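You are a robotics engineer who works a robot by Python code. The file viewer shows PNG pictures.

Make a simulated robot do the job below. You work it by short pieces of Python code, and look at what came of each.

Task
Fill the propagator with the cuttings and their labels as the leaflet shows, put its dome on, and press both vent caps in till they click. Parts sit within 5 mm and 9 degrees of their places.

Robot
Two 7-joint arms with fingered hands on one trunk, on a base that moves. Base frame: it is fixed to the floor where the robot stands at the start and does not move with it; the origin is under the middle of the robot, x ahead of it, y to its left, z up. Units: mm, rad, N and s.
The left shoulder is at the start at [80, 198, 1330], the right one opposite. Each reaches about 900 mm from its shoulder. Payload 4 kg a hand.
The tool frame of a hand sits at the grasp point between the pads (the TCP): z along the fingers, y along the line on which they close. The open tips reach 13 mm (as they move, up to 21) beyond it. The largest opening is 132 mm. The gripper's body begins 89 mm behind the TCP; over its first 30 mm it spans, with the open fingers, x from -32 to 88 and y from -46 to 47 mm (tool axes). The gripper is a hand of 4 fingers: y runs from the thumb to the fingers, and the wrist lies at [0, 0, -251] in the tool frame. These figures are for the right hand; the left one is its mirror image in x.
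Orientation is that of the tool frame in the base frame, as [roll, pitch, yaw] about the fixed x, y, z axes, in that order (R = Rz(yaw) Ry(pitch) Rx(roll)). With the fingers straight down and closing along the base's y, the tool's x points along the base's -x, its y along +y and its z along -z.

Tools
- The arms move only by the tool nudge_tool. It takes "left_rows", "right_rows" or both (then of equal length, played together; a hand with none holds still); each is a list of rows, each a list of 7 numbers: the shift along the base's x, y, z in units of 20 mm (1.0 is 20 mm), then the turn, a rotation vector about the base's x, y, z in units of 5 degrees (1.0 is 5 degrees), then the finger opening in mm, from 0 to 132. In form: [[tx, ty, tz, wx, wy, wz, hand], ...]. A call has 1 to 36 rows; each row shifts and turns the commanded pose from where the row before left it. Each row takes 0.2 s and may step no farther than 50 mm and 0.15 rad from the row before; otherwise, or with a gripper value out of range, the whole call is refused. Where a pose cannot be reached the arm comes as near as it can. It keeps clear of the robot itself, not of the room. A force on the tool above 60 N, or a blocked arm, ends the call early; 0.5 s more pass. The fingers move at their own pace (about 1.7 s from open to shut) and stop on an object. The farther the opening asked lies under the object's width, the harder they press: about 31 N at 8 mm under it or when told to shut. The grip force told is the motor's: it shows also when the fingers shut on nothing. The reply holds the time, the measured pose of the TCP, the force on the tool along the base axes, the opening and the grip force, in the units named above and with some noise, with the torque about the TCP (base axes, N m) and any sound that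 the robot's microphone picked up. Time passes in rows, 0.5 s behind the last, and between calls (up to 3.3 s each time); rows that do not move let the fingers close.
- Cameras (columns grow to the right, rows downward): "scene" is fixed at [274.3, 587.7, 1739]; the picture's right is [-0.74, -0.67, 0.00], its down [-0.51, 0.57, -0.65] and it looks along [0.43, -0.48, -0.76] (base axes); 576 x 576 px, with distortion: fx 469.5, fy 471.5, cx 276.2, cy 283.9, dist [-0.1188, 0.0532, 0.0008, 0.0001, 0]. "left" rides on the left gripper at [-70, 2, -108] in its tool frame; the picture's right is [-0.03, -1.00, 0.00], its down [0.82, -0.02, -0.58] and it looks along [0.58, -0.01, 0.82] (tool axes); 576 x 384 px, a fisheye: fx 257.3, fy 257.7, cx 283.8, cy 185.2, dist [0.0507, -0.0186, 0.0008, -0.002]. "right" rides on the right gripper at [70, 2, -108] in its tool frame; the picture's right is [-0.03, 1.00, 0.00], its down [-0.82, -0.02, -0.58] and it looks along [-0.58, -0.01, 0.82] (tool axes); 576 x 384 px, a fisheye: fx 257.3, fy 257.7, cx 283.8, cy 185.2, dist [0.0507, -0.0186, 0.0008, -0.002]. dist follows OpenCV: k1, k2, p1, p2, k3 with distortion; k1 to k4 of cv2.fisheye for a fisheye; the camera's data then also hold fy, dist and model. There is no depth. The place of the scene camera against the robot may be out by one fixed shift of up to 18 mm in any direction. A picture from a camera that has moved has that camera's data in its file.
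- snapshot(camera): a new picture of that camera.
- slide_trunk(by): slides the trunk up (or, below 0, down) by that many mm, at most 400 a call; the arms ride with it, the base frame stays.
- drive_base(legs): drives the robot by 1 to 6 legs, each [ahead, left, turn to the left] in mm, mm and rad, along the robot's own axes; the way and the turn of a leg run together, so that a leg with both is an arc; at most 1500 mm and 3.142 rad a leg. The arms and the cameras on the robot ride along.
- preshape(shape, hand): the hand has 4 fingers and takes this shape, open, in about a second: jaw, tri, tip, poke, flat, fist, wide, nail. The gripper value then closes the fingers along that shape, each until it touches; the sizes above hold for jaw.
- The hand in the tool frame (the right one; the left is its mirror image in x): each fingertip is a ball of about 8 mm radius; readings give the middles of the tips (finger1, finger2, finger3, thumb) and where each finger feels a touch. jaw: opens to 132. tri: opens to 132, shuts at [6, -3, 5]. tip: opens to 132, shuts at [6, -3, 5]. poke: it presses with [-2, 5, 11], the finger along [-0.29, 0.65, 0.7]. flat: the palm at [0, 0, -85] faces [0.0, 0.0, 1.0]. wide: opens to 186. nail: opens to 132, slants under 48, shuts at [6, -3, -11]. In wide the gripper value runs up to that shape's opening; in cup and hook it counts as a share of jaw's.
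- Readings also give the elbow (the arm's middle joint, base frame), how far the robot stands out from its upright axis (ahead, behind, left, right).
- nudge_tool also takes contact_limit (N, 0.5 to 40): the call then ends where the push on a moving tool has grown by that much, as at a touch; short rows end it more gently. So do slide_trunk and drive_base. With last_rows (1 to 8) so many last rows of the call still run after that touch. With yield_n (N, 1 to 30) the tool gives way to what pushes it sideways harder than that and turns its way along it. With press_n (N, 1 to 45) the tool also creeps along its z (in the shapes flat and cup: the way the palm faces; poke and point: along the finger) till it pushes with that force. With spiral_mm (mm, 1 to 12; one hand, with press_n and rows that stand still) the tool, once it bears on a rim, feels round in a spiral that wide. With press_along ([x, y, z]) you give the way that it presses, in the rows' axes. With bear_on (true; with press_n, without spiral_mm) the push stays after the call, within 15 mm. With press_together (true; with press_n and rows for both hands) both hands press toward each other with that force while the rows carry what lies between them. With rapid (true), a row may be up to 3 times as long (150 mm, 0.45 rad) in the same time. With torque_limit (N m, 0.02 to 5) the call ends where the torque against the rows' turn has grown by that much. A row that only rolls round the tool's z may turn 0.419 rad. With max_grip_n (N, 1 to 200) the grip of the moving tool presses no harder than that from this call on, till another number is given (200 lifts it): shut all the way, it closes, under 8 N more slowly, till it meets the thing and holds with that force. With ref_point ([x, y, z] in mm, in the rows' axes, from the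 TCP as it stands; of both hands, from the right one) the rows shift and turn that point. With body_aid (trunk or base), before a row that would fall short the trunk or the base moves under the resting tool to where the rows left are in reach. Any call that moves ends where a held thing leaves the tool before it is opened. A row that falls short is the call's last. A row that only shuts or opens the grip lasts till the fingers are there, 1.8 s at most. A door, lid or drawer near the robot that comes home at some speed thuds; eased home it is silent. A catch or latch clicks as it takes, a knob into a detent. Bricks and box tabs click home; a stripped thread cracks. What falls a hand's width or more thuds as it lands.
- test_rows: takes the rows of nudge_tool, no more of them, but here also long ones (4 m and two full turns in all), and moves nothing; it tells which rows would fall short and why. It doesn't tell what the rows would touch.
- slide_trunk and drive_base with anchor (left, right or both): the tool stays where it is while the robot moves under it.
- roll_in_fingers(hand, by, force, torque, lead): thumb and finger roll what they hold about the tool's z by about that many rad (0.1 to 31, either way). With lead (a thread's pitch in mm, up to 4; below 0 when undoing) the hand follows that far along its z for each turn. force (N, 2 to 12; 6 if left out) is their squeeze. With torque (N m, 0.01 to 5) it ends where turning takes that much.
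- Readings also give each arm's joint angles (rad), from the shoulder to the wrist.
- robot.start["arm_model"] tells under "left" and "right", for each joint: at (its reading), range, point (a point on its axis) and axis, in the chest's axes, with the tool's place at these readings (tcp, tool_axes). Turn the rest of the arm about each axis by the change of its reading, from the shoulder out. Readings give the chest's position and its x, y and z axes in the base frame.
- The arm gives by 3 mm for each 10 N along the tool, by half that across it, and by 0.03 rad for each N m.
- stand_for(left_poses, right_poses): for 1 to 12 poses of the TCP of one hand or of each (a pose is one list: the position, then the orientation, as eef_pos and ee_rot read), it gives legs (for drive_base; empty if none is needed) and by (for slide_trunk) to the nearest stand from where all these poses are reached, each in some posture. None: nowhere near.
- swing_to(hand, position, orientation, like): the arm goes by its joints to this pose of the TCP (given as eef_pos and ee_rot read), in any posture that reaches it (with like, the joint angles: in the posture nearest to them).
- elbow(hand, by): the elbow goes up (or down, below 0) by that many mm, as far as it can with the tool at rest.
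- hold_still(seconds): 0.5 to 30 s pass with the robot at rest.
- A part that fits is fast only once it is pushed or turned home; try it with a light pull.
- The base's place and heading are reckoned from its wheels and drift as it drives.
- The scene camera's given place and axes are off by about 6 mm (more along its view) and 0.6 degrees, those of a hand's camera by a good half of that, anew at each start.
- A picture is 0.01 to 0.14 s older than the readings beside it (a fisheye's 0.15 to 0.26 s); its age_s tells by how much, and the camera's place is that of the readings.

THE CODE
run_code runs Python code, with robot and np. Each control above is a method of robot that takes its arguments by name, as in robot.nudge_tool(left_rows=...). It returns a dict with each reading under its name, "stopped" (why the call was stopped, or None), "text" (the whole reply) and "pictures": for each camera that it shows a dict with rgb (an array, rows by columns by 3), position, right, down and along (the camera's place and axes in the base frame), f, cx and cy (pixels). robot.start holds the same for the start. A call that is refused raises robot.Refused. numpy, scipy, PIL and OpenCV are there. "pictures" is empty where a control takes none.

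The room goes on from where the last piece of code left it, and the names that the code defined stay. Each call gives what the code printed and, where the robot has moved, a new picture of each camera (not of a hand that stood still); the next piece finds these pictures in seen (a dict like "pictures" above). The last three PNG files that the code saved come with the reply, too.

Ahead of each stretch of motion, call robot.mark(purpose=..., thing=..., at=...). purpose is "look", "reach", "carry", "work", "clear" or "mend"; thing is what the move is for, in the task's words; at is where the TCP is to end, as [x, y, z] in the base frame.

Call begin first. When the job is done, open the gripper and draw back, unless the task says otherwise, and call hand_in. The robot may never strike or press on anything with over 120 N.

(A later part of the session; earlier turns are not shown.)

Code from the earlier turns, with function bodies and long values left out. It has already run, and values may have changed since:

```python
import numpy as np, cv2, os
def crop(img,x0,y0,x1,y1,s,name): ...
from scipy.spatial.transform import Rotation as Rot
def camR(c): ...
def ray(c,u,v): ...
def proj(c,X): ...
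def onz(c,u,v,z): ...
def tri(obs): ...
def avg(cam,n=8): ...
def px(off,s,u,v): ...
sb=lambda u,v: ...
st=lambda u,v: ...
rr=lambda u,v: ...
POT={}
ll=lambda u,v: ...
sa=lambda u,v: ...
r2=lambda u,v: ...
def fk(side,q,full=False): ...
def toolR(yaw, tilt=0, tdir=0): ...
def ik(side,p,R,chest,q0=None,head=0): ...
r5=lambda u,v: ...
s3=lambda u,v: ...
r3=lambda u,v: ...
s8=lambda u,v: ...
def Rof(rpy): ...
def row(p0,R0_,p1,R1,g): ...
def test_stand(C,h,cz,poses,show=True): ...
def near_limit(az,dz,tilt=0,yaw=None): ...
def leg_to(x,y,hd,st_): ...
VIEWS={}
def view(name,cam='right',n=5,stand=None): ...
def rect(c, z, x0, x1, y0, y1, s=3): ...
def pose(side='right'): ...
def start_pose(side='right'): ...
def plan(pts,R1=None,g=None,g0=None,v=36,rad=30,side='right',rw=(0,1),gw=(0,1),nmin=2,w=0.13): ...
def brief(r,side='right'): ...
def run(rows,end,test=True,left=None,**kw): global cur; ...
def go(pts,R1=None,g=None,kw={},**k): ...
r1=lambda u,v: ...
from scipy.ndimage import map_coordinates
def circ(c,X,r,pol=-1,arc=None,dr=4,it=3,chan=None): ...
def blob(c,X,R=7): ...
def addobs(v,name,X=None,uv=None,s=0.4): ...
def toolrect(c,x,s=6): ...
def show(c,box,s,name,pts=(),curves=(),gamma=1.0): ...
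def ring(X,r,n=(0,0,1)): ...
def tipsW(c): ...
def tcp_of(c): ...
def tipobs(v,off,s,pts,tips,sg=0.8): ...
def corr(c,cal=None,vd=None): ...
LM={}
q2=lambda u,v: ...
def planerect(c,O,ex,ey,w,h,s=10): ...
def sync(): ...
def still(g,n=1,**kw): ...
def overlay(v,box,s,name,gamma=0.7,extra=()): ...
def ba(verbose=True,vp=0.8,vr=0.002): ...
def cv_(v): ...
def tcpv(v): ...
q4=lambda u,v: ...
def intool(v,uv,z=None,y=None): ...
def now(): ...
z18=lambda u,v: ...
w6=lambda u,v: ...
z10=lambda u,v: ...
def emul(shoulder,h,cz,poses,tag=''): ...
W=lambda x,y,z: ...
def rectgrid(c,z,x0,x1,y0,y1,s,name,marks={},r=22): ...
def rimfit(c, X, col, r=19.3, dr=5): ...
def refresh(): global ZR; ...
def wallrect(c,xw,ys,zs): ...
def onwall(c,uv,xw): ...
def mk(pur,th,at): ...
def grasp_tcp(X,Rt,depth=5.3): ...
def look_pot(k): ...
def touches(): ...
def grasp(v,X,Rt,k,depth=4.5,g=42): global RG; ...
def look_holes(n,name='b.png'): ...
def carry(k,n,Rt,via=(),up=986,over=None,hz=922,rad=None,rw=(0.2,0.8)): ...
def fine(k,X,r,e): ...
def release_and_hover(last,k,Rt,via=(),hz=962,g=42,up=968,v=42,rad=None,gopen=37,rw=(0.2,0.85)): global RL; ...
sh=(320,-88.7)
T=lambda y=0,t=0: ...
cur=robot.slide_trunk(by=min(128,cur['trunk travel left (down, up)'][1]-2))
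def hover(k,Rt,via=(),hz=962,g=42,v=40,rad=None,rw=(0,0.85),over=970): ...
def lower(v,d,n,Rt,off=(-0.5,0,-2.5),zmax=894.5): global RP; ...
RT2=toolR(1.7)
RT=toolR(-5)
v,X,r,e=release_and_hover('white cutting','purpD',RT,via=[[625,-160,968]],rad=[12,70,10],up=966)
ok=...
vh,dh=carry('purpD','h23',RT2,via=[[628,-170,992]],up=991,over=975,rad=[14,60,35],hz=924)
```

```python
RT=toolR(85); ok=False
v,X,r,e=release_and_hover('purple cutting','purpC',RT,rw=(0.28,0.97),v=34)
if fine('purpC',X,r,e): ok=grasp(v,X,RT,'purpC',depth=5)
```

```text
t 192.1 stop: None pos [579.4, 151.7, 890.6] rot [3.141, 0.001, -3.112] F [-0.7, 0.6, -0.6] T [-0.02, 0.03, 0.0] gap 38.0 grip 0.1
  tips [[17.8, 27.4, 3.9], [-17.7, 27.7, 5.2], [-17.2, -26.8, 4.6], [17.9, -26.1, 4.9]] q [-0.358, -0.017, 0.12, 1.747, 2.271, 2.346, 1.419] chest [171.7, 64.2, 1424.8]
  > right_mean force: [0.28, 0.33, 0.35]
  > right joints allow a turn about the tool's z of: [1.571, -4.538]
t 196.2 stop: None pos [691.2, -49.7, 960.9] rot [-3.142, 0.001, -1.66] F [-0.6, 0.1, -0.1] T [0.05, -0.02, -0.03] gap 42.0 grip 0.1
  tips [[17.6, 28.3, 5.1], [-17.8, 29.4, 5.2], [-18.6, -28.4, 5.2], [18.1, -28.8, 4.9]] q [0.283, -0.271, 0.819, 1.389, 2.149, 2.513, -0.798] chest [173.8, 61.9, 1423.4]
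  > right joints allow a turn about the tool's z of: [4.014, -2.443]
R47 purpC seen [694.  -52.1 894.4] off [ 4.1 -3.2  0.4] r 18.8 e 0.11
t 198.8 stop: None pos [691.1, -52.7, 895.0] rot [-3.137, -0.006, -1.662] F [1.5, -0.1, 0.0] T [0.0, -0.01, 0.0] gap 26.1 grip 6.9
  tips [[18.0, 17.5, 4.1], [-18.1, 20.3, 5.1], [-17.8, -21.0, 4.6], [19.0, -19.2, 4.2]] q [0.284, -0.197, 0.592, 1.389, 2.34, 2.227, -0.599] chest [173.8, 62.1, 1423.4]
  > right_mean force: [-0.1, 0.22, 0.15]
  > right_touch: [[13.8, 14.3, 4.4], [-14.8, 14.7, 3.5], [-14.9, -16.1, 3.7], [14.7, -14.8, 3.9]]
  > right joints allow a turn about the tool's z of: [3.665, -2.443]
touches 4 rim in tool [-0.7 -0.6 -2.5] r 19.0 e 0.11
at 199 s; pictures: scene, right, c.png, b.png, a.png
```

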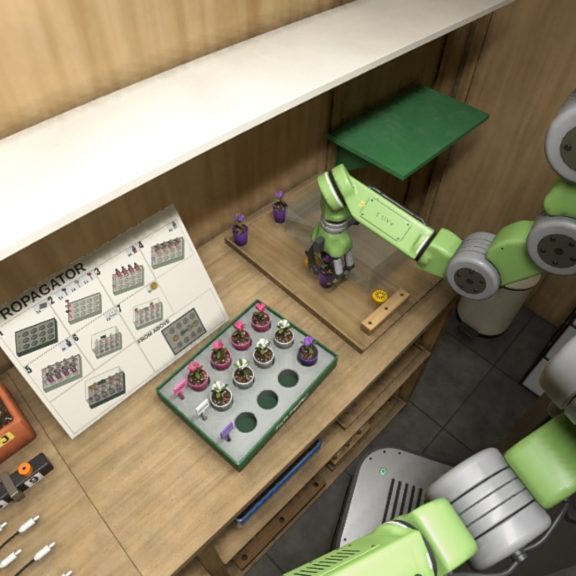

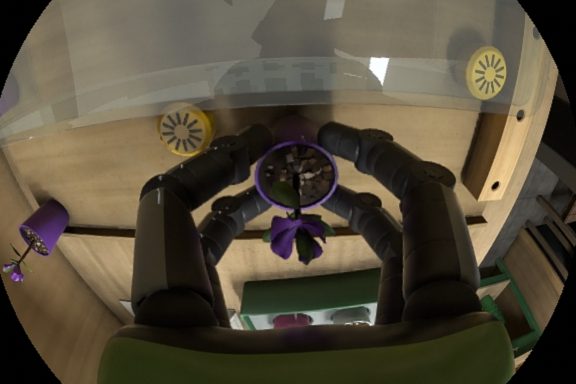

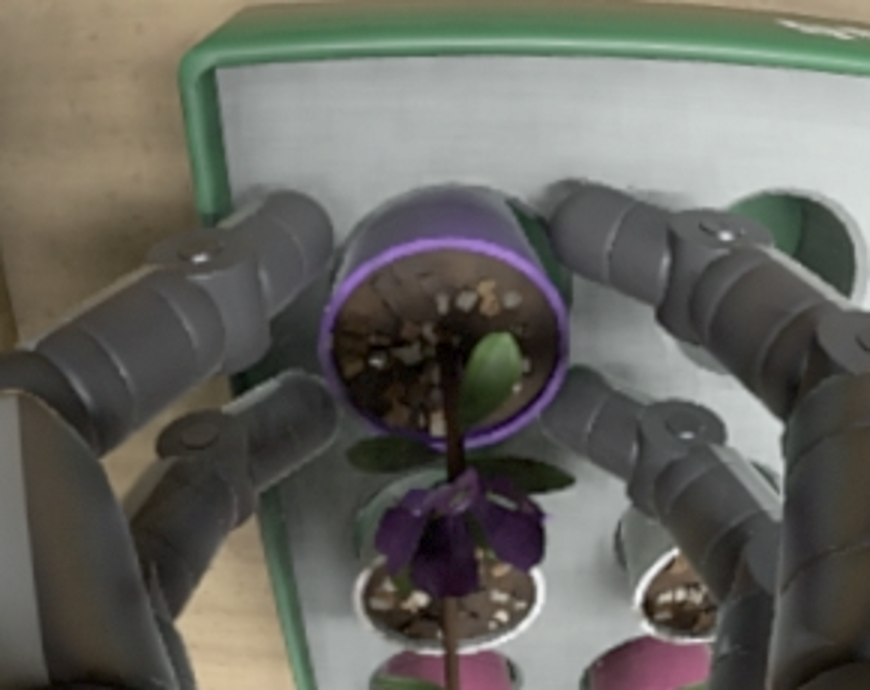

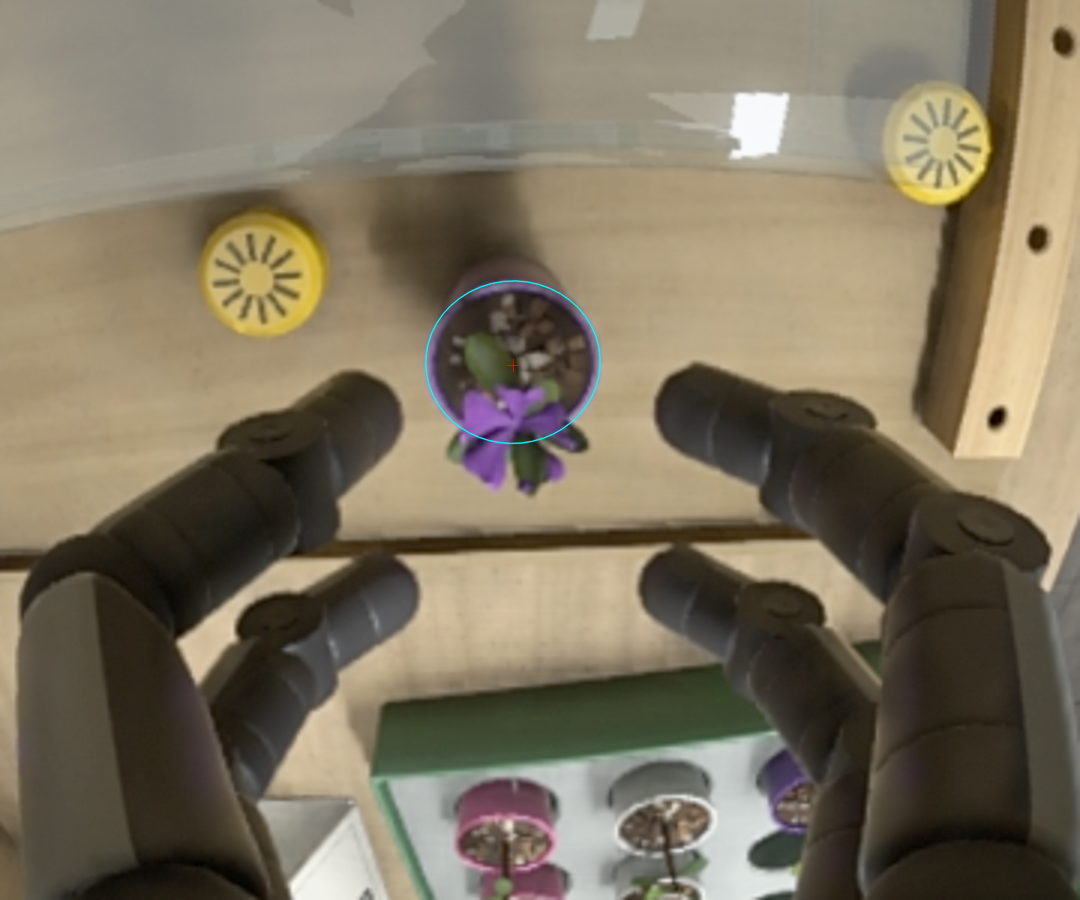

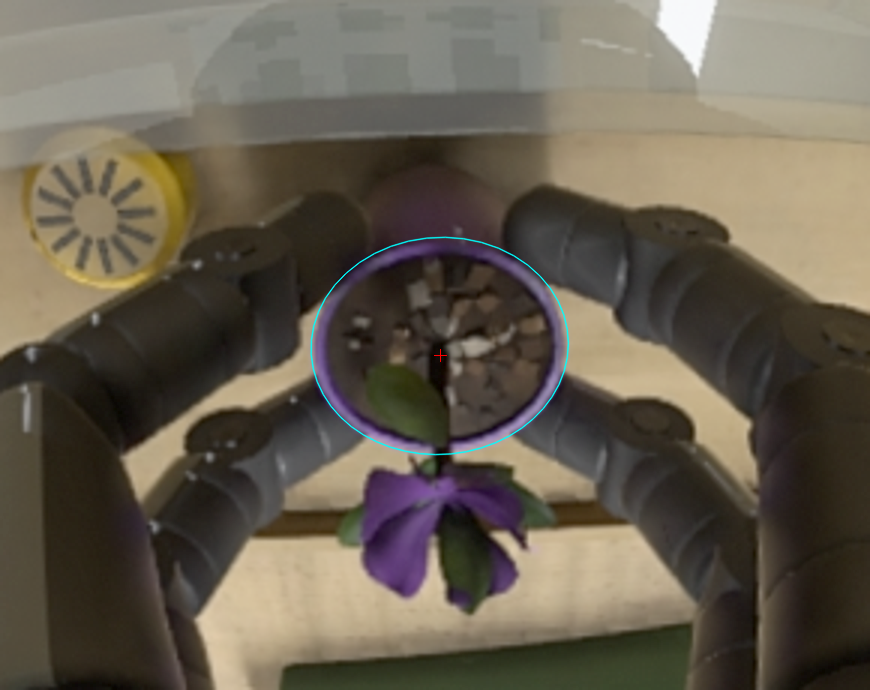

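```python
hd=cur['robot x, y, heading'][2]; q0=np.array([0.365,0.853,0.227,0.867,2.286,2.304,0.869])
for cz in (1295,1315,1335):
    out=[]
    for P_,R_ in (([952,-10,987],T(-3,8)),([934,-147,987],T(-6,8)),([952,-10,894],T(-3,8)),([579,218,987],T(2,8)),([577,282,987],T(2,8)),([640,130,987],T(2,8))):
        ch=np.array([173,63,cz]); q,e,er=ik('right',P_,R_,ch,q0,hd); _,_,pts=fk('right',q,True); Z=Rot.from_euler('z',hd).as_matrix(); pts=[Z@x+ch for x in pts]
        out.append((round(e,1),round(er,3),'elbow z',int(pts[3][2]),'wrist z',int(pts[5][2]),'q6 %.2f'%q[5]))
    print(cz,out)
    emul(sh,22.2,cz,[([660,150,968],T(2,8)),([952,-10,968],T(-3,8)),([952,-10,894],T(-3,8)),([952,-10,987],T(-3,8)),([577,282,985],T(2,8)),([934,-147,987],T(-6,8)),([579,218,985],T(2,8)),([579,218,890],T(2,8))],'far')
```

```text
1295 [(np.float64(0.0), np.float64(0.0), 'elbow z', 1160, 'wrist z', 1235, 'q6 2.26'), (np.float64(0.0), np.float64(0.0), 'elbow z', 1140, 'wrist z', 1235, 'q6 2.38'), (np.float64(0.0), np.float64(0.0), 'elbow z', 1132, 'wrist z', 1142, 'q6 1.93'), (np.float64(0.0), np.float64(0.0), 'elbow z', 1098, 'wrist z', 1235, 'q6 2.86'), (np.float64(0.0), np.float64(0.0), 'elbow z', 1101, 'wrist z', 1235, 'q6 2.86'), (np.float64(0.0), np.float64(0.0), 'elbow z', 1092, 'wrist z', 1235, 'q6 2.85')]
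far [172.8  64.3] every row is in reach
1315 [(np.float64(0.0), np.float64(0.0), 'elbow z', 1171, 'wrist z', 1235, 'q6 2.20'), (np.float64(0.0), np.float64(0.0), 'elbow z', 1150, 'wrist z', 1235, 'q6 2.31'), (np.float64(0.0), np.float64(0.0), 'elbow z', 1151, 'wrist z', 1142, 'q6 1.84'), (np.float64(0.0), np.float64(0.0), 'elbow z', 1098, 'wrist z', 1235, 'q6 2.86'), (np.float64(0.0), np.float64(0.0), 'elbow z', 1101, 'wrist z', 1235, 'q6 2.86'), (np.float64(0.0), np.float64(0.0), 'elbow z', 1093, 'wrist z', 1235, 'q6 2.84')]
far [172.8  64.3] every row is in reach
1335 [(np.float64(0.0), np.float64(0.0), 'elbow z', 1184, 'wrist z', 1235, 'q6 2.13'), (np.float64(0.0), np.float64(0.0), 'elbow z', 1162, 'wrist z', 1235, 'q6 2.24'), (np.float64(0.0), np.float64(0.0), 'elbow z', 1172, 'wrist z', 1142, 'q6 1.75'), (np.float64(0.0), np.float64(0.0), 'elbow z', 1099, 'wrist z', 1235, 'q6 2.86'), (np.float64(0.0), np.float64(0.0), 'elbow z', 1102, 'wrist z', 1235, 'q6 2.84'), (np.float64(0.0), np.float64(0.0), 'elbow z', 1094, 'wrist z', 1235, 'q6 2.82')]
far [172.8  64.3] every row is in reach
at 199 s; pictures: scene
```

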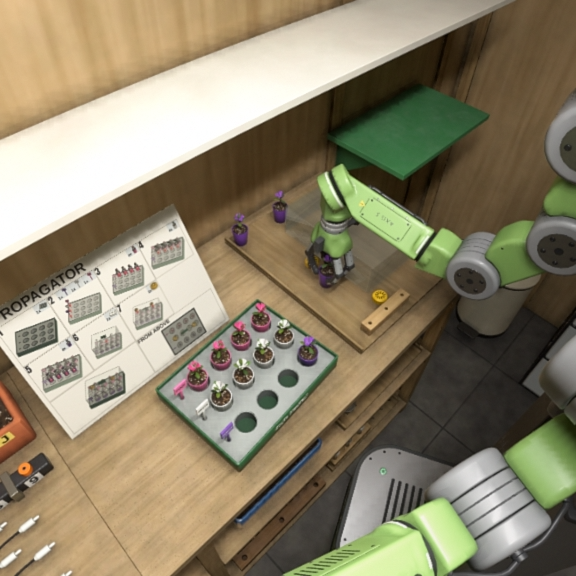

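```python
assert ok
RT2=toolR(91.7)
vh,dh=carry('purpC','h20',RT2,up=988,over=985,hz=923,rad=[14,35])
if dh is not None and np.linalg.norm(dh)<6: lower(vh,dh,'h20',RT2,off=(-0.5,-0.5,-2.5))
```

```text
t 202.9 stop: None pos [574.7, 346.6, 924.5] rot [-3.14, 0.004, -1.535] F [-0.3, -0.3, 0.1] T [-0.04, 0.01, 0.03] gap 25.4 grip 6.9
  tips [[18.5, 17.2, 4.0], [-18.1, 19.7, 3.5], [-18.2, -19.5, 4.4], [19.2, -18.9, 4.3]] q [-0.653, 0.384, 0.284, 1.066, 2.4, 2.147, 0.264] chest [172.2, 64.6, 1425.8]
  > right_touch: [[14.0, 13.2, 3.8], [-14.8, 16.0, 4.3], [-16.6, -16.3, 3.3], [13.8, -15.3, 4.4]]
  > right joints allow a turn about the tool's z of: [2.793, -3.316]
R48 coarse [0. 0. 0.] [('h21', [-0.5, 0.5], 21.5)] -> [-0.5  0.5  0. ]
t 205.3 stop: stopped in row 8 (right hand): the force on the tool changed by as much as was asked; the commanded pose now lies on the row's line, as far along as the tool got pos [575.8, 344.2, 888.6] rot [-3.141, -0.006, -1.535] F [-0.8, 0.7, 0.8] T [0.01, 0.01, 0.0] gap 26.6 grip 7.7
  tips [[18.5, 17.2, 4.0], [-17.8, 20.2, 3.9], [-18.2, -19.5, 4.4], [18.1, -17.8, 3.6]] q [-0.653, 0.417, 0.206, 1.011, 2.473, 2.004, 0.344] chest [172.3, 64.8, 1425.7]
  > right_touch: [[13.9, 14.4, 3.8], [-14.9, 14.6, 4.0], [-16.8, -15.5, 3.6], [14.4, -14.2, 3.4]]
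  > right joints allow a turn about the tool's z of: [2.618, -3.316]
  > stopped in row 8 (right hand): the force on the tool changed by as much as was asked; the commanded pose now lies on the row's line, as far along as the tool got
seated 888.6
at 205 s; pictures: scene, right, b.png, c.png
```

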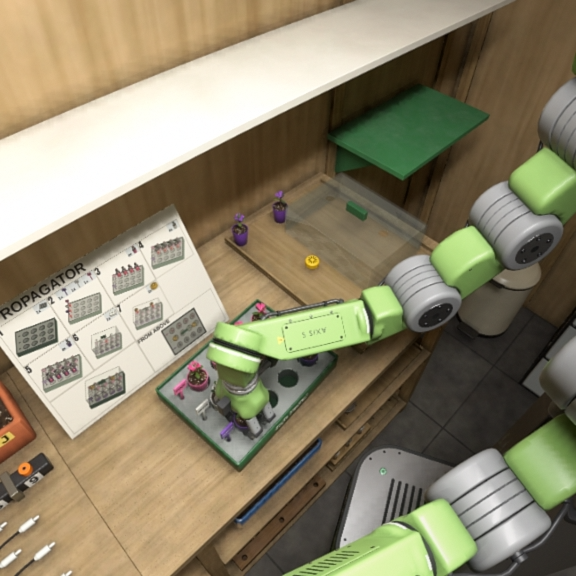

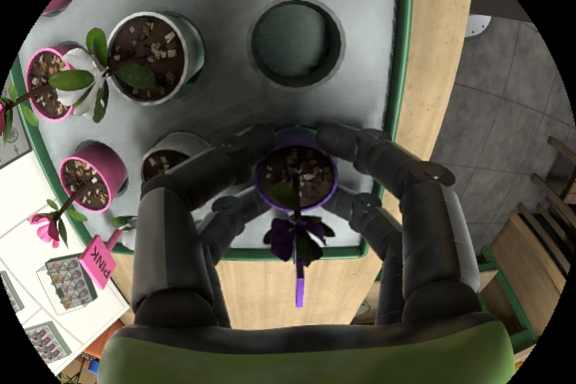

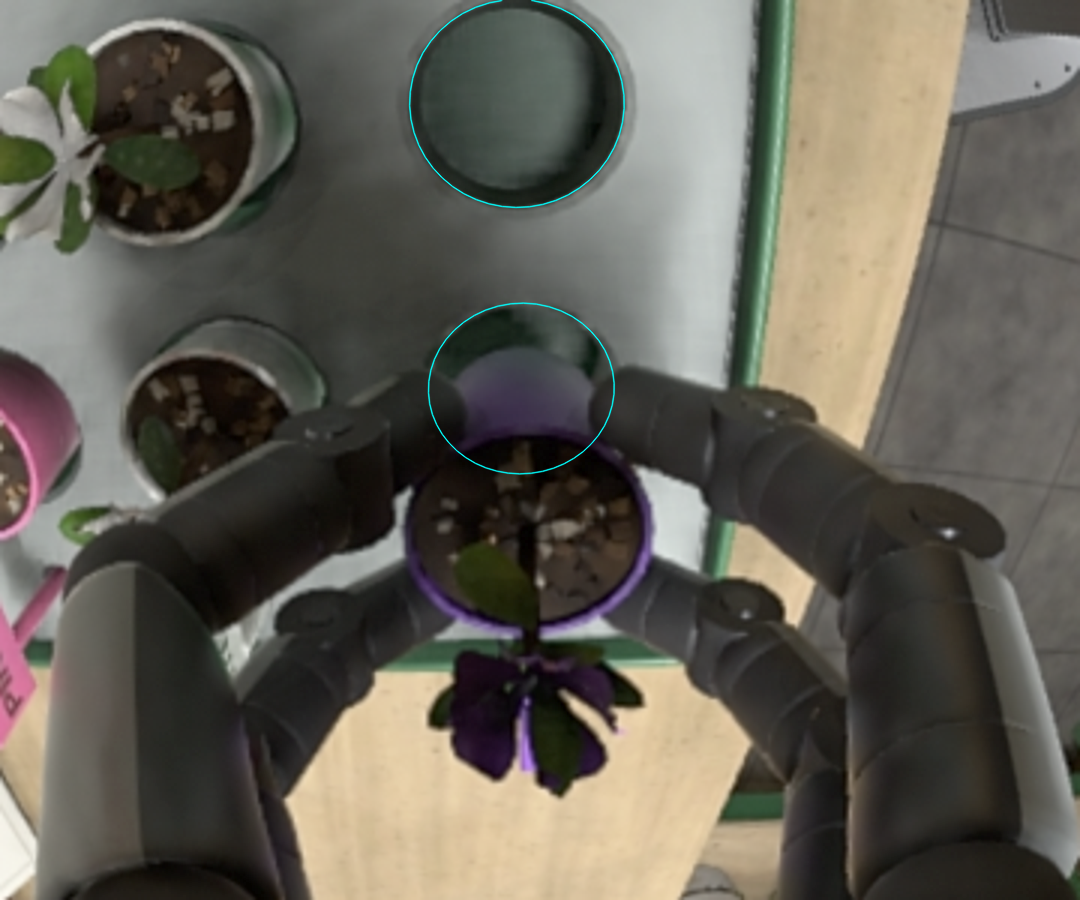

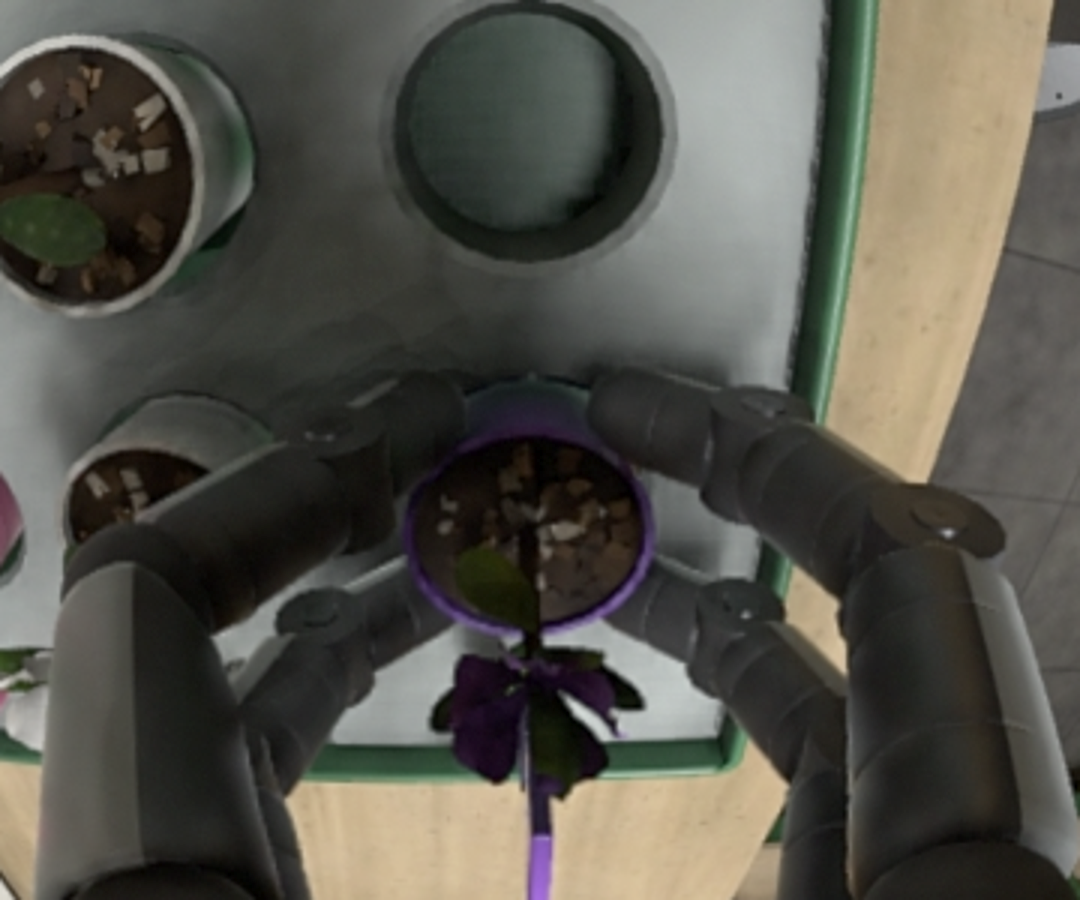

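```python
RT=toolR(-3,7.5,-3); ok=False
p,R=now(); mk('clear','purple cutting',[p[0],p[1],968]); still(37,1)
RL=view('RL',n=1); show(corr(RL),(150,60,440,290),3,'c.png',gamma=0.7); assert cur['right_finger_gap']>31
mk('reach','purple cutting',grasp_tcp(POT['purpB'],RT))
go([[p[0],p[1],968],[790,140,970]],toolR(10,6,5),42,rad=[12],rw=(0.27,1),gw=(0.3,0.8),v=36)
cur=robot.slide_trunk(by=-106,anchor='right'); brief(cur)
v,X,r,e=hover('purpB',RT,over=968)
if fine('purpB',X,r,e): ok=grasp(v,X,RT,'purpB',depth=4.5)
```

```text
t 206.5 stop: None pos [575.5, 344.7, 888.7] rot [-3.139, -0.006, -1.535] F [-0.2, 0.7, 0.9] T [0.01, 0.01, 0.0] gap 34.9 grip 0.0
  tips [[18.5, 22.0, 4.6], [-17.8, 25.4, 5.3], [-17.5, -24.6, 4.8], [19.1, -23.8, 3.8]] q [-0.653, 0.419, 0.206, 1.009, 2.473, 2.002, 0.346] chest [172.1, 64.6, 1425.8]
  > right_mean force: [0.01, -0.11, 0.38]
  > right joints allow a turn about the tool's z of: [2.618, -3.316]
t 211.2 stop: None pos [789.7, 139.8, 971.4] rot [-3.134, 0.1, -2.966] F [0.7, -0.4, 0.0] T [0.03, -0.02, -0.01] gap 42.1 grip 0.1
  tips [[17.7, 28.5, 5.9], [-18.3, 28.8, 5.1], [-17.7, -28.8, 4.9], [19.1, -28.7, 6.0]] q [-0.082, 0.387, 0.286, 1.211, 2.3, 2.243, 1.052] chest [171.8, 63.9, 1426.8]
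  > right joints allow a turn about the tool's z of: [1.92, -4.189]
t 214.8 stop: None pos [790.0, 140.0, 971.4] rot [-3.134, 0.1, -2.966] F [0.1, -0.2, 1.0] T [-0.02, -0.01, 0.0] gap 42.1 grip 0.0
  tips [[17.7, 28.5, 5.9], [-18.3, 28.8, 5.1], [-17.7, -28.8, 4.9], [19.1, -28.7, 6.0]] q [-0.082, 0.415, 0.398, 1.271, 2.011, 2.632, 0.757] chest [173.2, 64.5, 1347.8]
  > right hand out of reach, approached as far as the arm can: row 1
t 216.9 stop: None pos [951.8, -11.9, 962.8] rot [-3.139, 0.129, 3.09] F [-0.5, 0.2, -0.2] T [-0.01, 0.0, 0.01] gap 42.1 grip 0.1
  tips [[17.7, 28.5, 5.9], [-18.3, 28.8, 5.1], [-17.7, -28.8, 4.9], [19.1, -28.7, 6.0]] q [0.255, 0.951, 0.016, 0.815, 2.438, 2.028, 1.075] chest [174.3, 63.9, 1347.1]
  > right joints allow a turn about the tool's z of: [1.92, -4.189]
R49 purpB seen [951.2  -9.5 894.4] off [-1.2  0.5  0.1] r 19.2 e 0.12
t 220.4 stop: None pos [950.7, -8.2, 896.6] rot [-3.14, 0.133, 3.089] F [0.7, -0.4, -1.4] T [-0.03, 0.01, -0.02] gap 23.1 grip 10.2
  tips [[17.6, 17.9, 5.0], [-18.1, 19.2, 5.7], [-17.5, -19.5, 4.6], [18.8, -18.1, 4.3]] q [0.251, 0.995, -0.098, 0.688, 2.58, 1.747, 1.222] chest [174.4, 63.9, 1347.1]
  > right_mean force: [-0.13, 0.1, -0.01]
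  > right_touch: [[15.2, 14.0, 5.5], [-14.1, 14.7, 4.1], [-15.5, -14.9, 3.6], [14.9, -14.6, 5.0]]
  > right joints allow a turn about the tool's z of: [1.745, -4.189]
touches 4 rim in tool [ 0.4 -0.7 -2.6] r 19.1 e 0.08
at 220 s; pictures: scene, right, left, c.png, b.png, a.png
```

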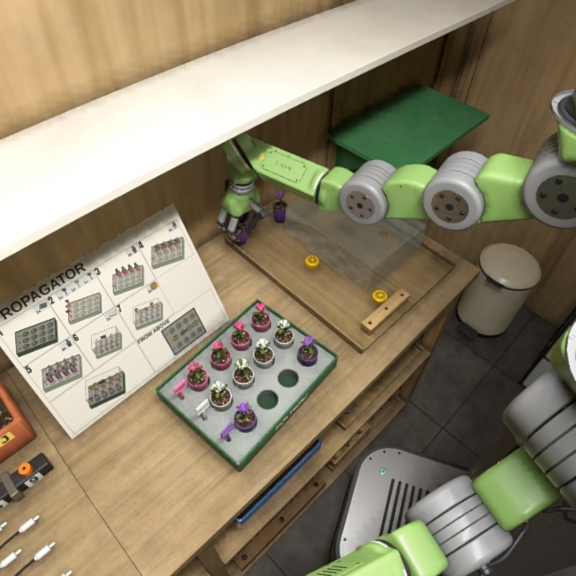

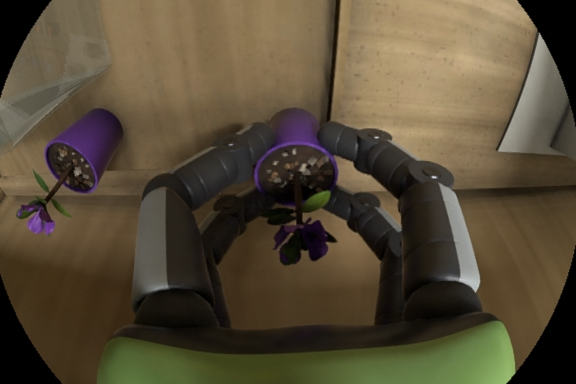

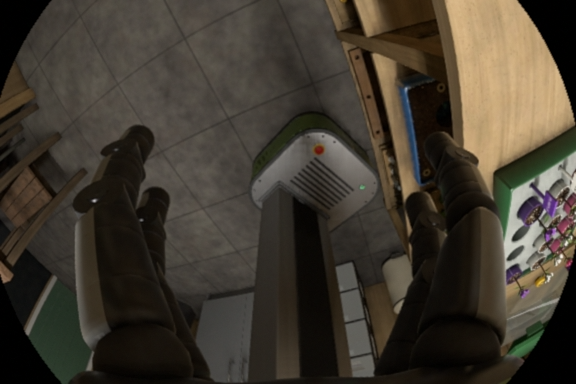

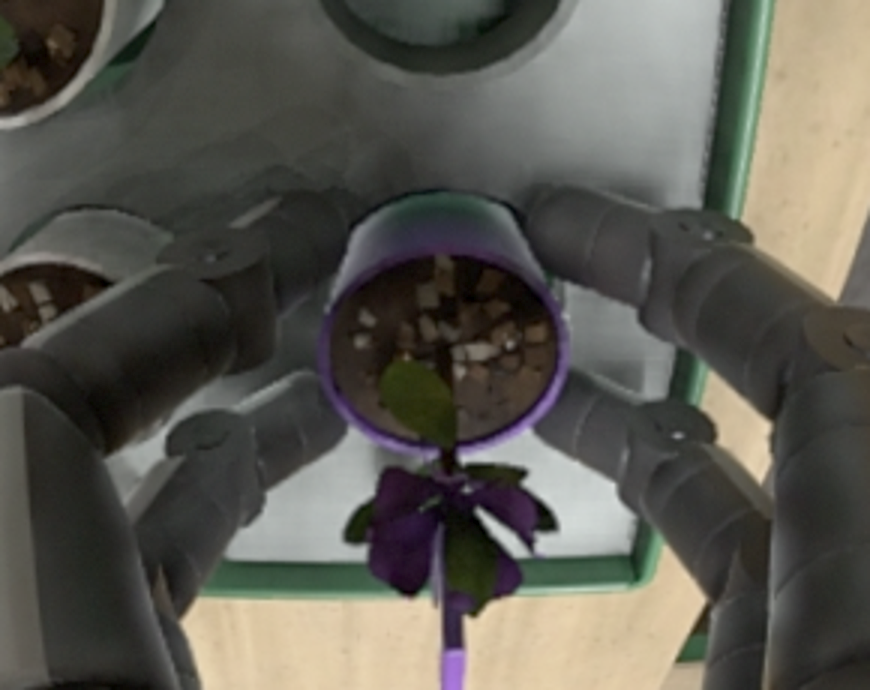

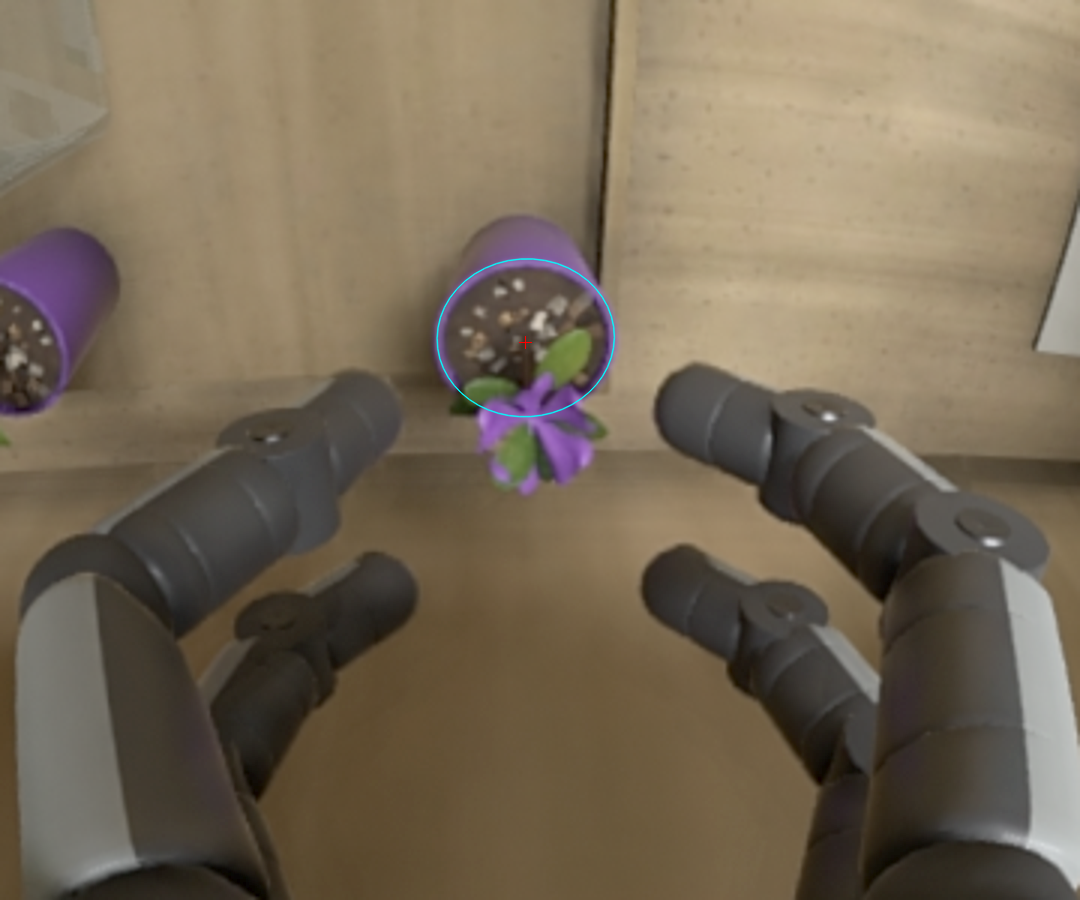

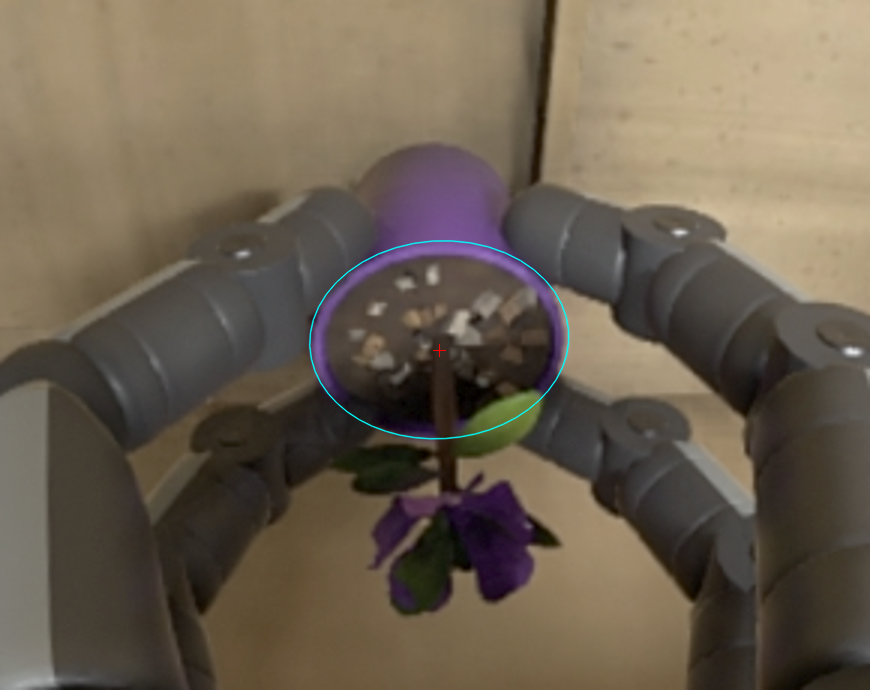

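```python
assert ok
RT2=toolR(1.7,7.5,1.7)
vh,dh=carry('purpB','h21',RT2,via=[[800,105,988]],up=955,over=987,hz=925,rad=[25,50,28])
if dh is not None and np.linalg.norm(dh)<5: lower(vh,dh,'h21',RT2,off=(-0.2,-0.5,-2))
```

```text
t 225.0 stop: None pos [578.4, 279.8, 926.8] rot [3.138, 0.128, -3.114] F [-0.1, -0.8, -0.6] T [0.01, 0.04, 0.04] gap 22.9 grip 10.0
  tips [[17.6, 17.9, 5.0], [-17.5, 18.0, 5.6], [-18.5, -18.9, 4.8], [19.5, -16.9, 4.8]] q [-0.632, 0.122, 0.476, 1.468, 1.927, 2.639, 1.415] chest [172.1, 64.5, 1348.6]
  > right_touch: [[14.7, 14.9, 5.5], [-15.1, 15.4, 4.3], [-14.9, -16.0, 4.2], [14.5, -13.9, 5.3]]
  > right joints allow a turn about the tool's z of: [1.571, -4.887]
R50 coarse [ 0.  -1.5  0. ] [] -> None
at 225 s; pictures: scene, right, b.png
```

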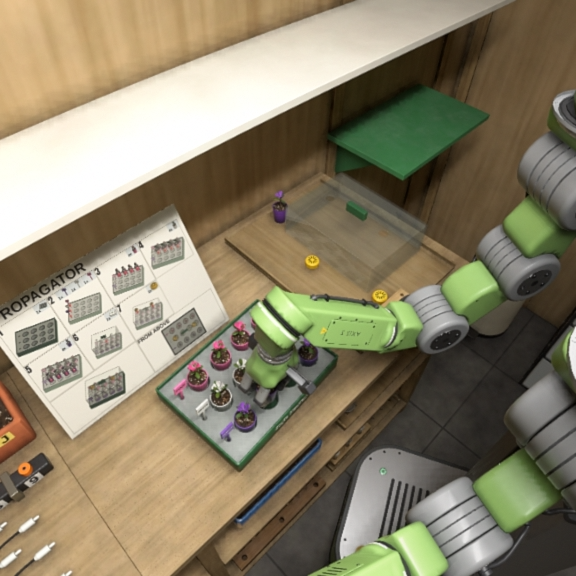

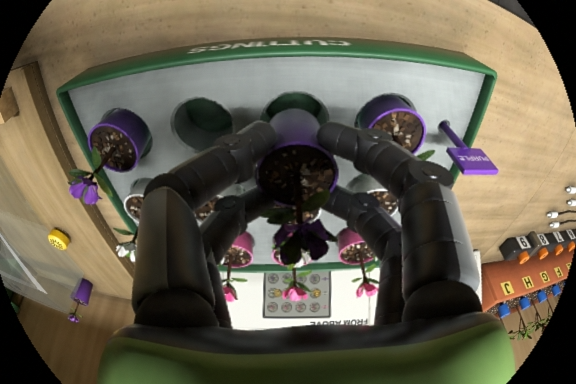

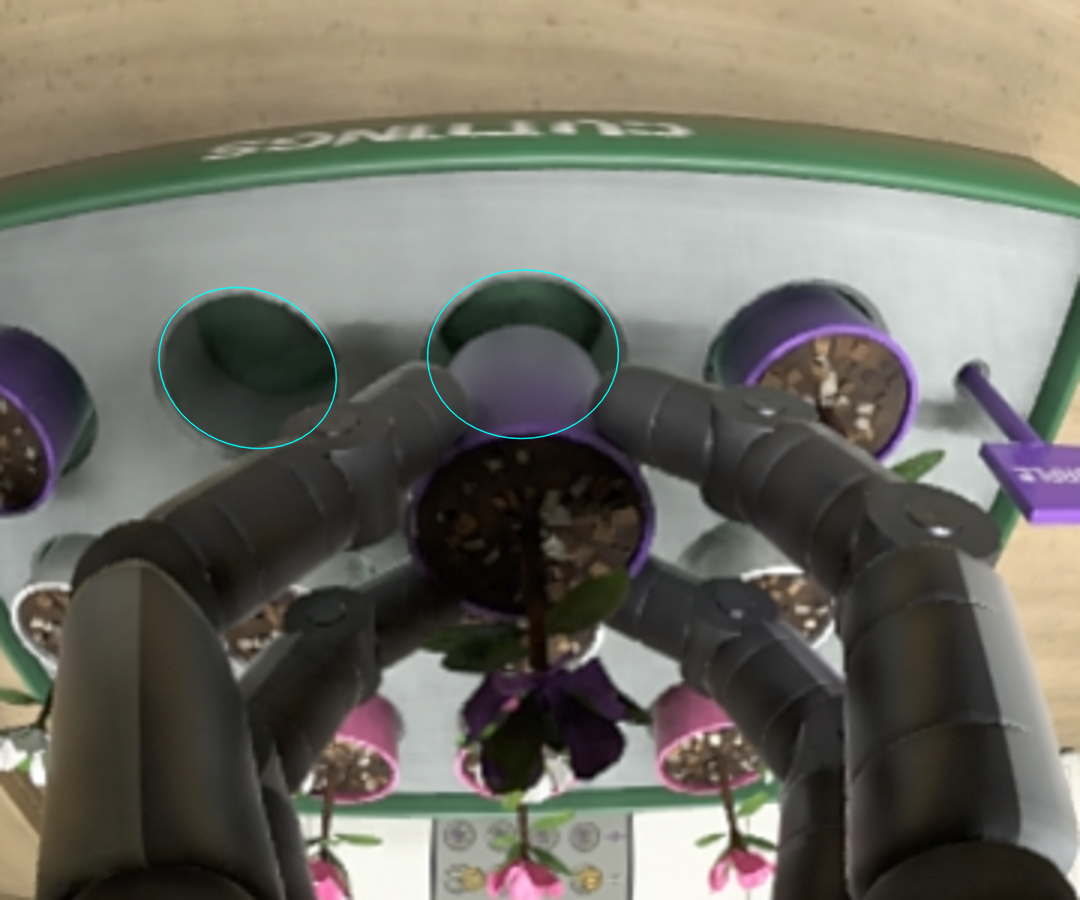

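```python
def arcfit(v,n,arc=(110,250),r=21.3):
    c=corr(VIEWS[v]); g=c['rgb'].astype(float).mean(2); th=np.radians(np.linspace(*arc,40)); U=np.stack([np.cos(th),np.sin(th),0*th],1); best=(-1e9,None)
    def smp(P): uv=proj(c,P); return map_coordinates(g,[uv[...,1],uv[...,0]],order=1,mode='nearest')
    for dx in np.arange(-6,6.1,.25):
        for dy in np.arange(-6,6.1,.25):
            Q=LM[n]+[dx,dy,0]; s=np.clip(smp(Q+(r+.7)*U)-smp(Q+(r-.7)*U),-30,40).sum()
            if s>best[0]: best=(s,np.array([dx,dy,0]))
    show(c,(120,0,480,300),3,'b.png',[],[ring(LM[n]+best[1],r)],0.8); print(n,best); return best[1]
d2=arcfit(vh,'h22',(120,330)); dh=arcfit(vh,'h21')
if np.linalg.norm(dh-d2)<2: lower(vh,(dh+d2)/2,'h21',RT2,off=(-0.2,-0.5,-2))
```

```text
h22 (np.float64(1419.6334389051262), array([ 1.8, -1. ,  0. ]))
h21 (np.float64(1584.7225160885655), array([0.8, 0. , 0. ]))
t 227.4 stop: stopped in row 8 (right hand): the force on the tool changed by as much as was asked; the commanded pose now lies on the row's line, as far along as the tool got pos [577.8, 282.5, 891.0] rot [-3.141, 0.127, -3.113] F [-1.6, -1.7, -0.3] T [0.01, 0.02, -0.01] gap 23.1 grip 10.4
  tips [[17.7, 17.3, 5.1], [-17.5, 18.0, 5.6], [-17.5, -19.2, 5.1], [18.9, -18.2, 5.5]] q [-0.637, 0.161, 0.337, 1.484, 2.075, 2.459, 1.574] chest [171.9, 64.6, 1348.5]
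  > right_touch: [[15.8, 13.2, 4.1], [-15.1, 13.1, 3.9], [-14.8, -14.5, 3.6], [15.1, -14.1, 4.8]]
  > right joints allow a turn about the tool's z of: [1.396, -4.887]
  > stopped in row 8 (right hand): the force on the tool changed by as much as was asked; the commanded pose now lies on the row's line, as far along as the tool got
seated 891.0
at 227 s; pictures: scene, right, b.png, c.png
```

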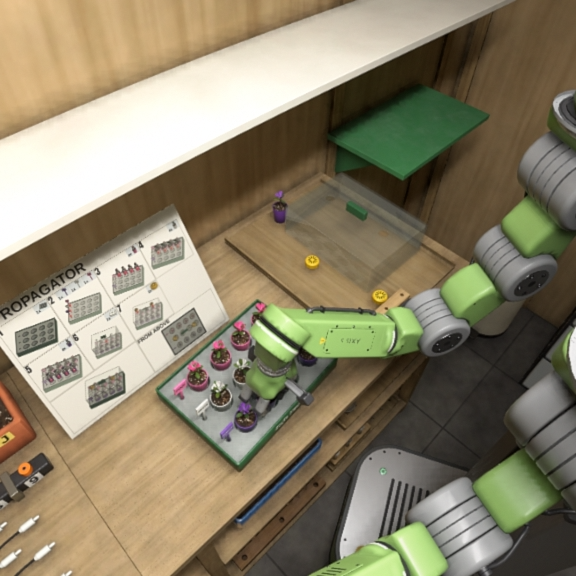

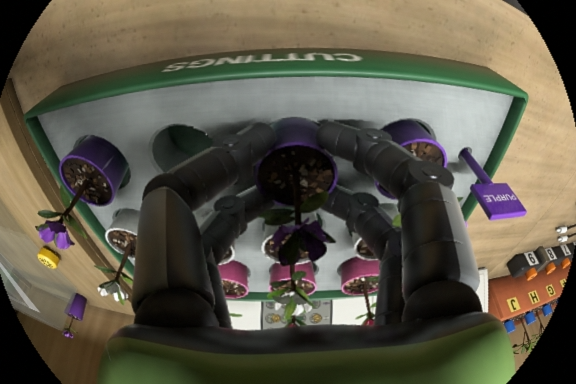

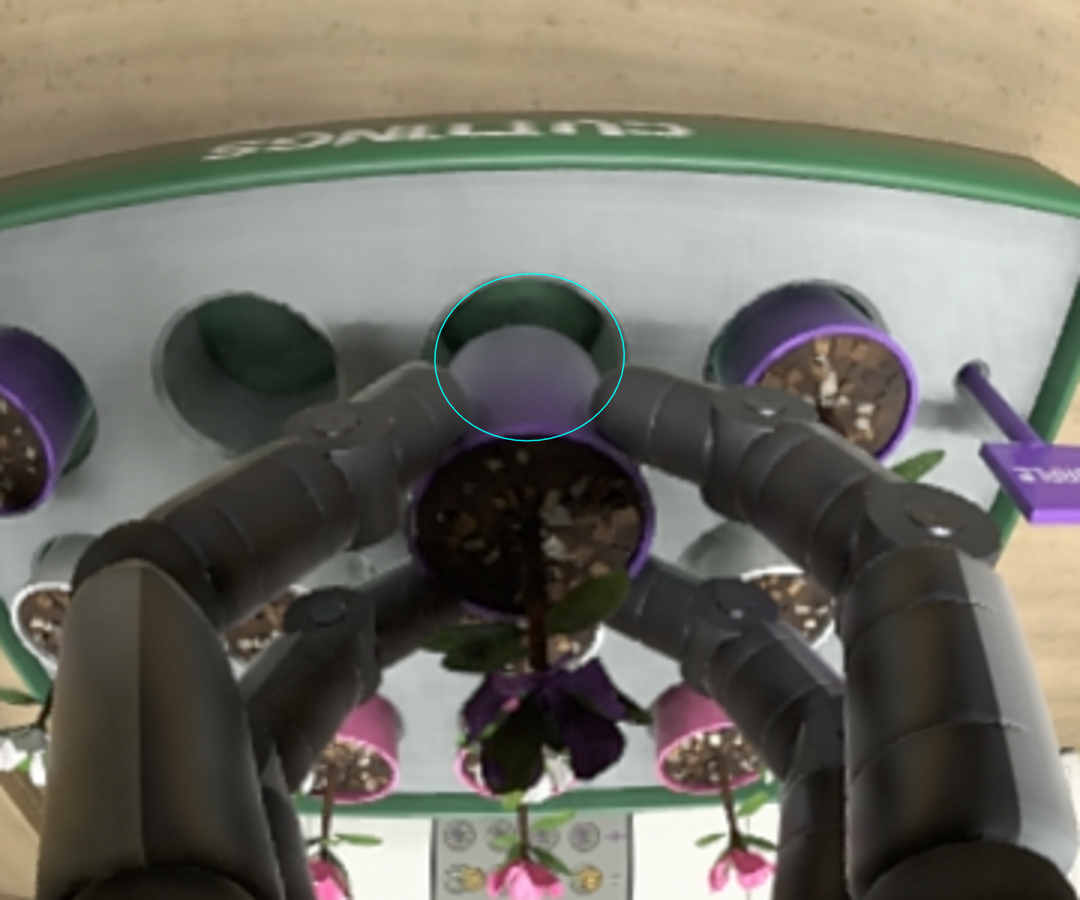

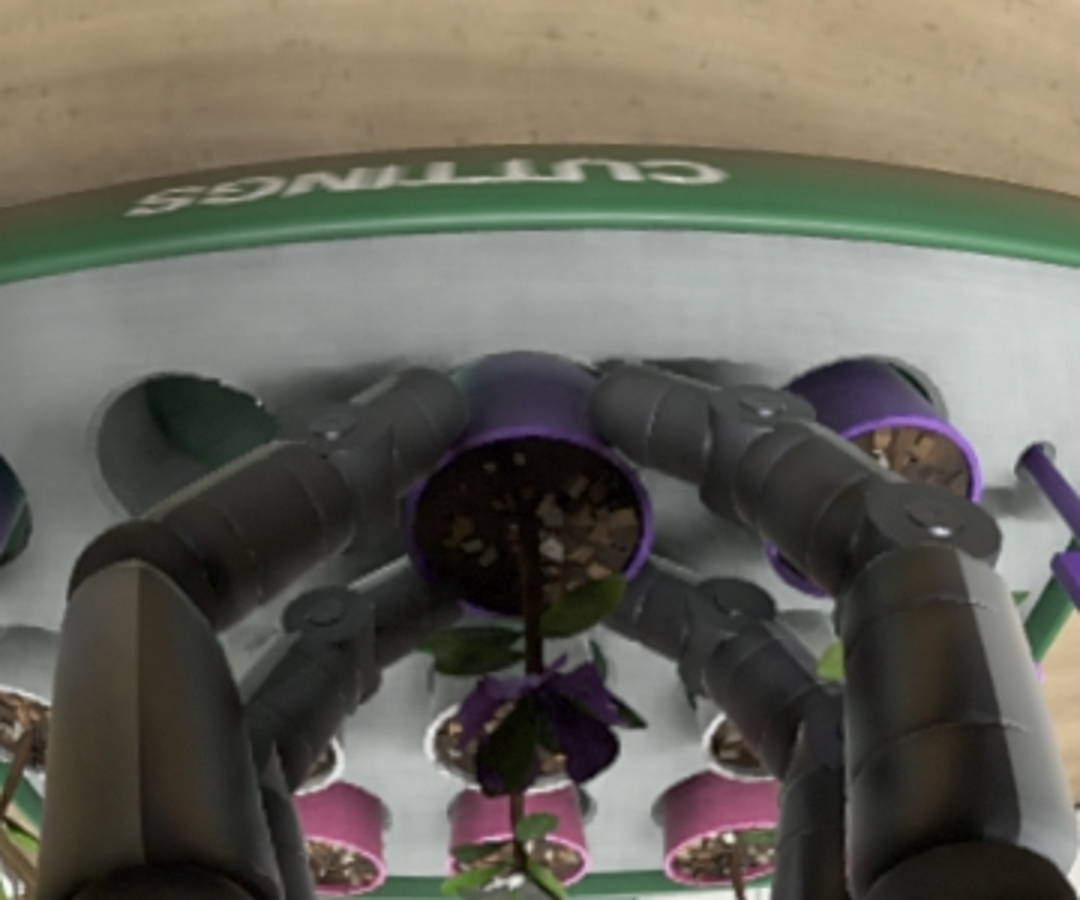

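```python
RT=toolR(-5.5,6,-5.5); ok=False
v,X,r,e=release_and_hover('purple cutting','purpA',RT)
if fine('purpA',X,r,e): ok=grasp(v,X,RT,'purpA',depth=4.7)
```

```text
t 228.7 stop: None pos [577.7, 283.0, 891.5] rot [3.139, 0.129, -3.115] F [0.2, 0.4, 0.1] T [0.0, 0.03, 0.0] gap 38.0 grip 0.1
  tips [[17.7, 26.8, 5.2], [-18.1, 25.9, 4.7], [-18.8, -27.1, 4.8], [17.9, -27.2, 4.5]] q [-0.639, 0.161, 0.339, 1.485, 2.075, 2.457, 1.576] chest [172.0, 64.4, 1348.6]
  > right_mean force: [-0.39, -0.56, 0.19]
  > right_touch: [[23.0, 27.7, 13.8], -, -, -]
  > right joints allow a turn about the tool's z of: [1.396, -4.887]
t 232.8 stop: None pos [933.4, -149.4, 960.9] rot [-3.14, 0.1, 3.051] F [0.3, 0.5, 0.2] T [0.05, 0.0, -0.02] gap 41.1 grip 0.0
  tips [[18.4, 29.0, 5.1], [-17.9, 29.0, 5.4], [-18.1, -29.3, 4.8], [18.0, -28.8, 5.0]] q [0.485, 0.822, 0.183, 0.812, 2.409, 2.124, 0.836] chest [174.2, 62.8, 1346.9]
  > right joints allow a turn about the tool's z of: [2.094, -4.014]
R51 purpA seen [ 937.4 -149.5  894.4] off [ 3.8 -2.7 -0.1] r 19.2 e 0.11
t 236.2 stop: None pos [935.9, -145.5, 893.8] rot [3.141, 0.106, 3.04] F [0.6, -0.6, 0.1] T [0.02, -0.02, 0.03] gap 28.2 grip 7.2
  tips [[18.1, 19.7, 3.7], [-18.0, 18.7, 4.0], [-17.9, -18.2, 3.9], [19.0, -19.5, 4.8]] q [0.48, 0.867, 0.037, 0.726, 2.559, 1.845, 0.997] chest [174.1, 62.8, 1346.9]
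  > right_mean force: [0.19, 0.01, 0.09]
  > right_touch: [[15.2, 14.9, 4.3], [-14.7, 15.1, 2.9], [-13.9, -14.8, 3.3], [14.6, -14.9, 3.7]]
  > right joints allow a turn about the tool's z of: [1.92, -4.014]
touches 4 rim in tool [-1.3 -0.1 -2.4] r 19.6 e 0.14
at 236 s; pictures: scene, right, c.png, b.png, a.png
```

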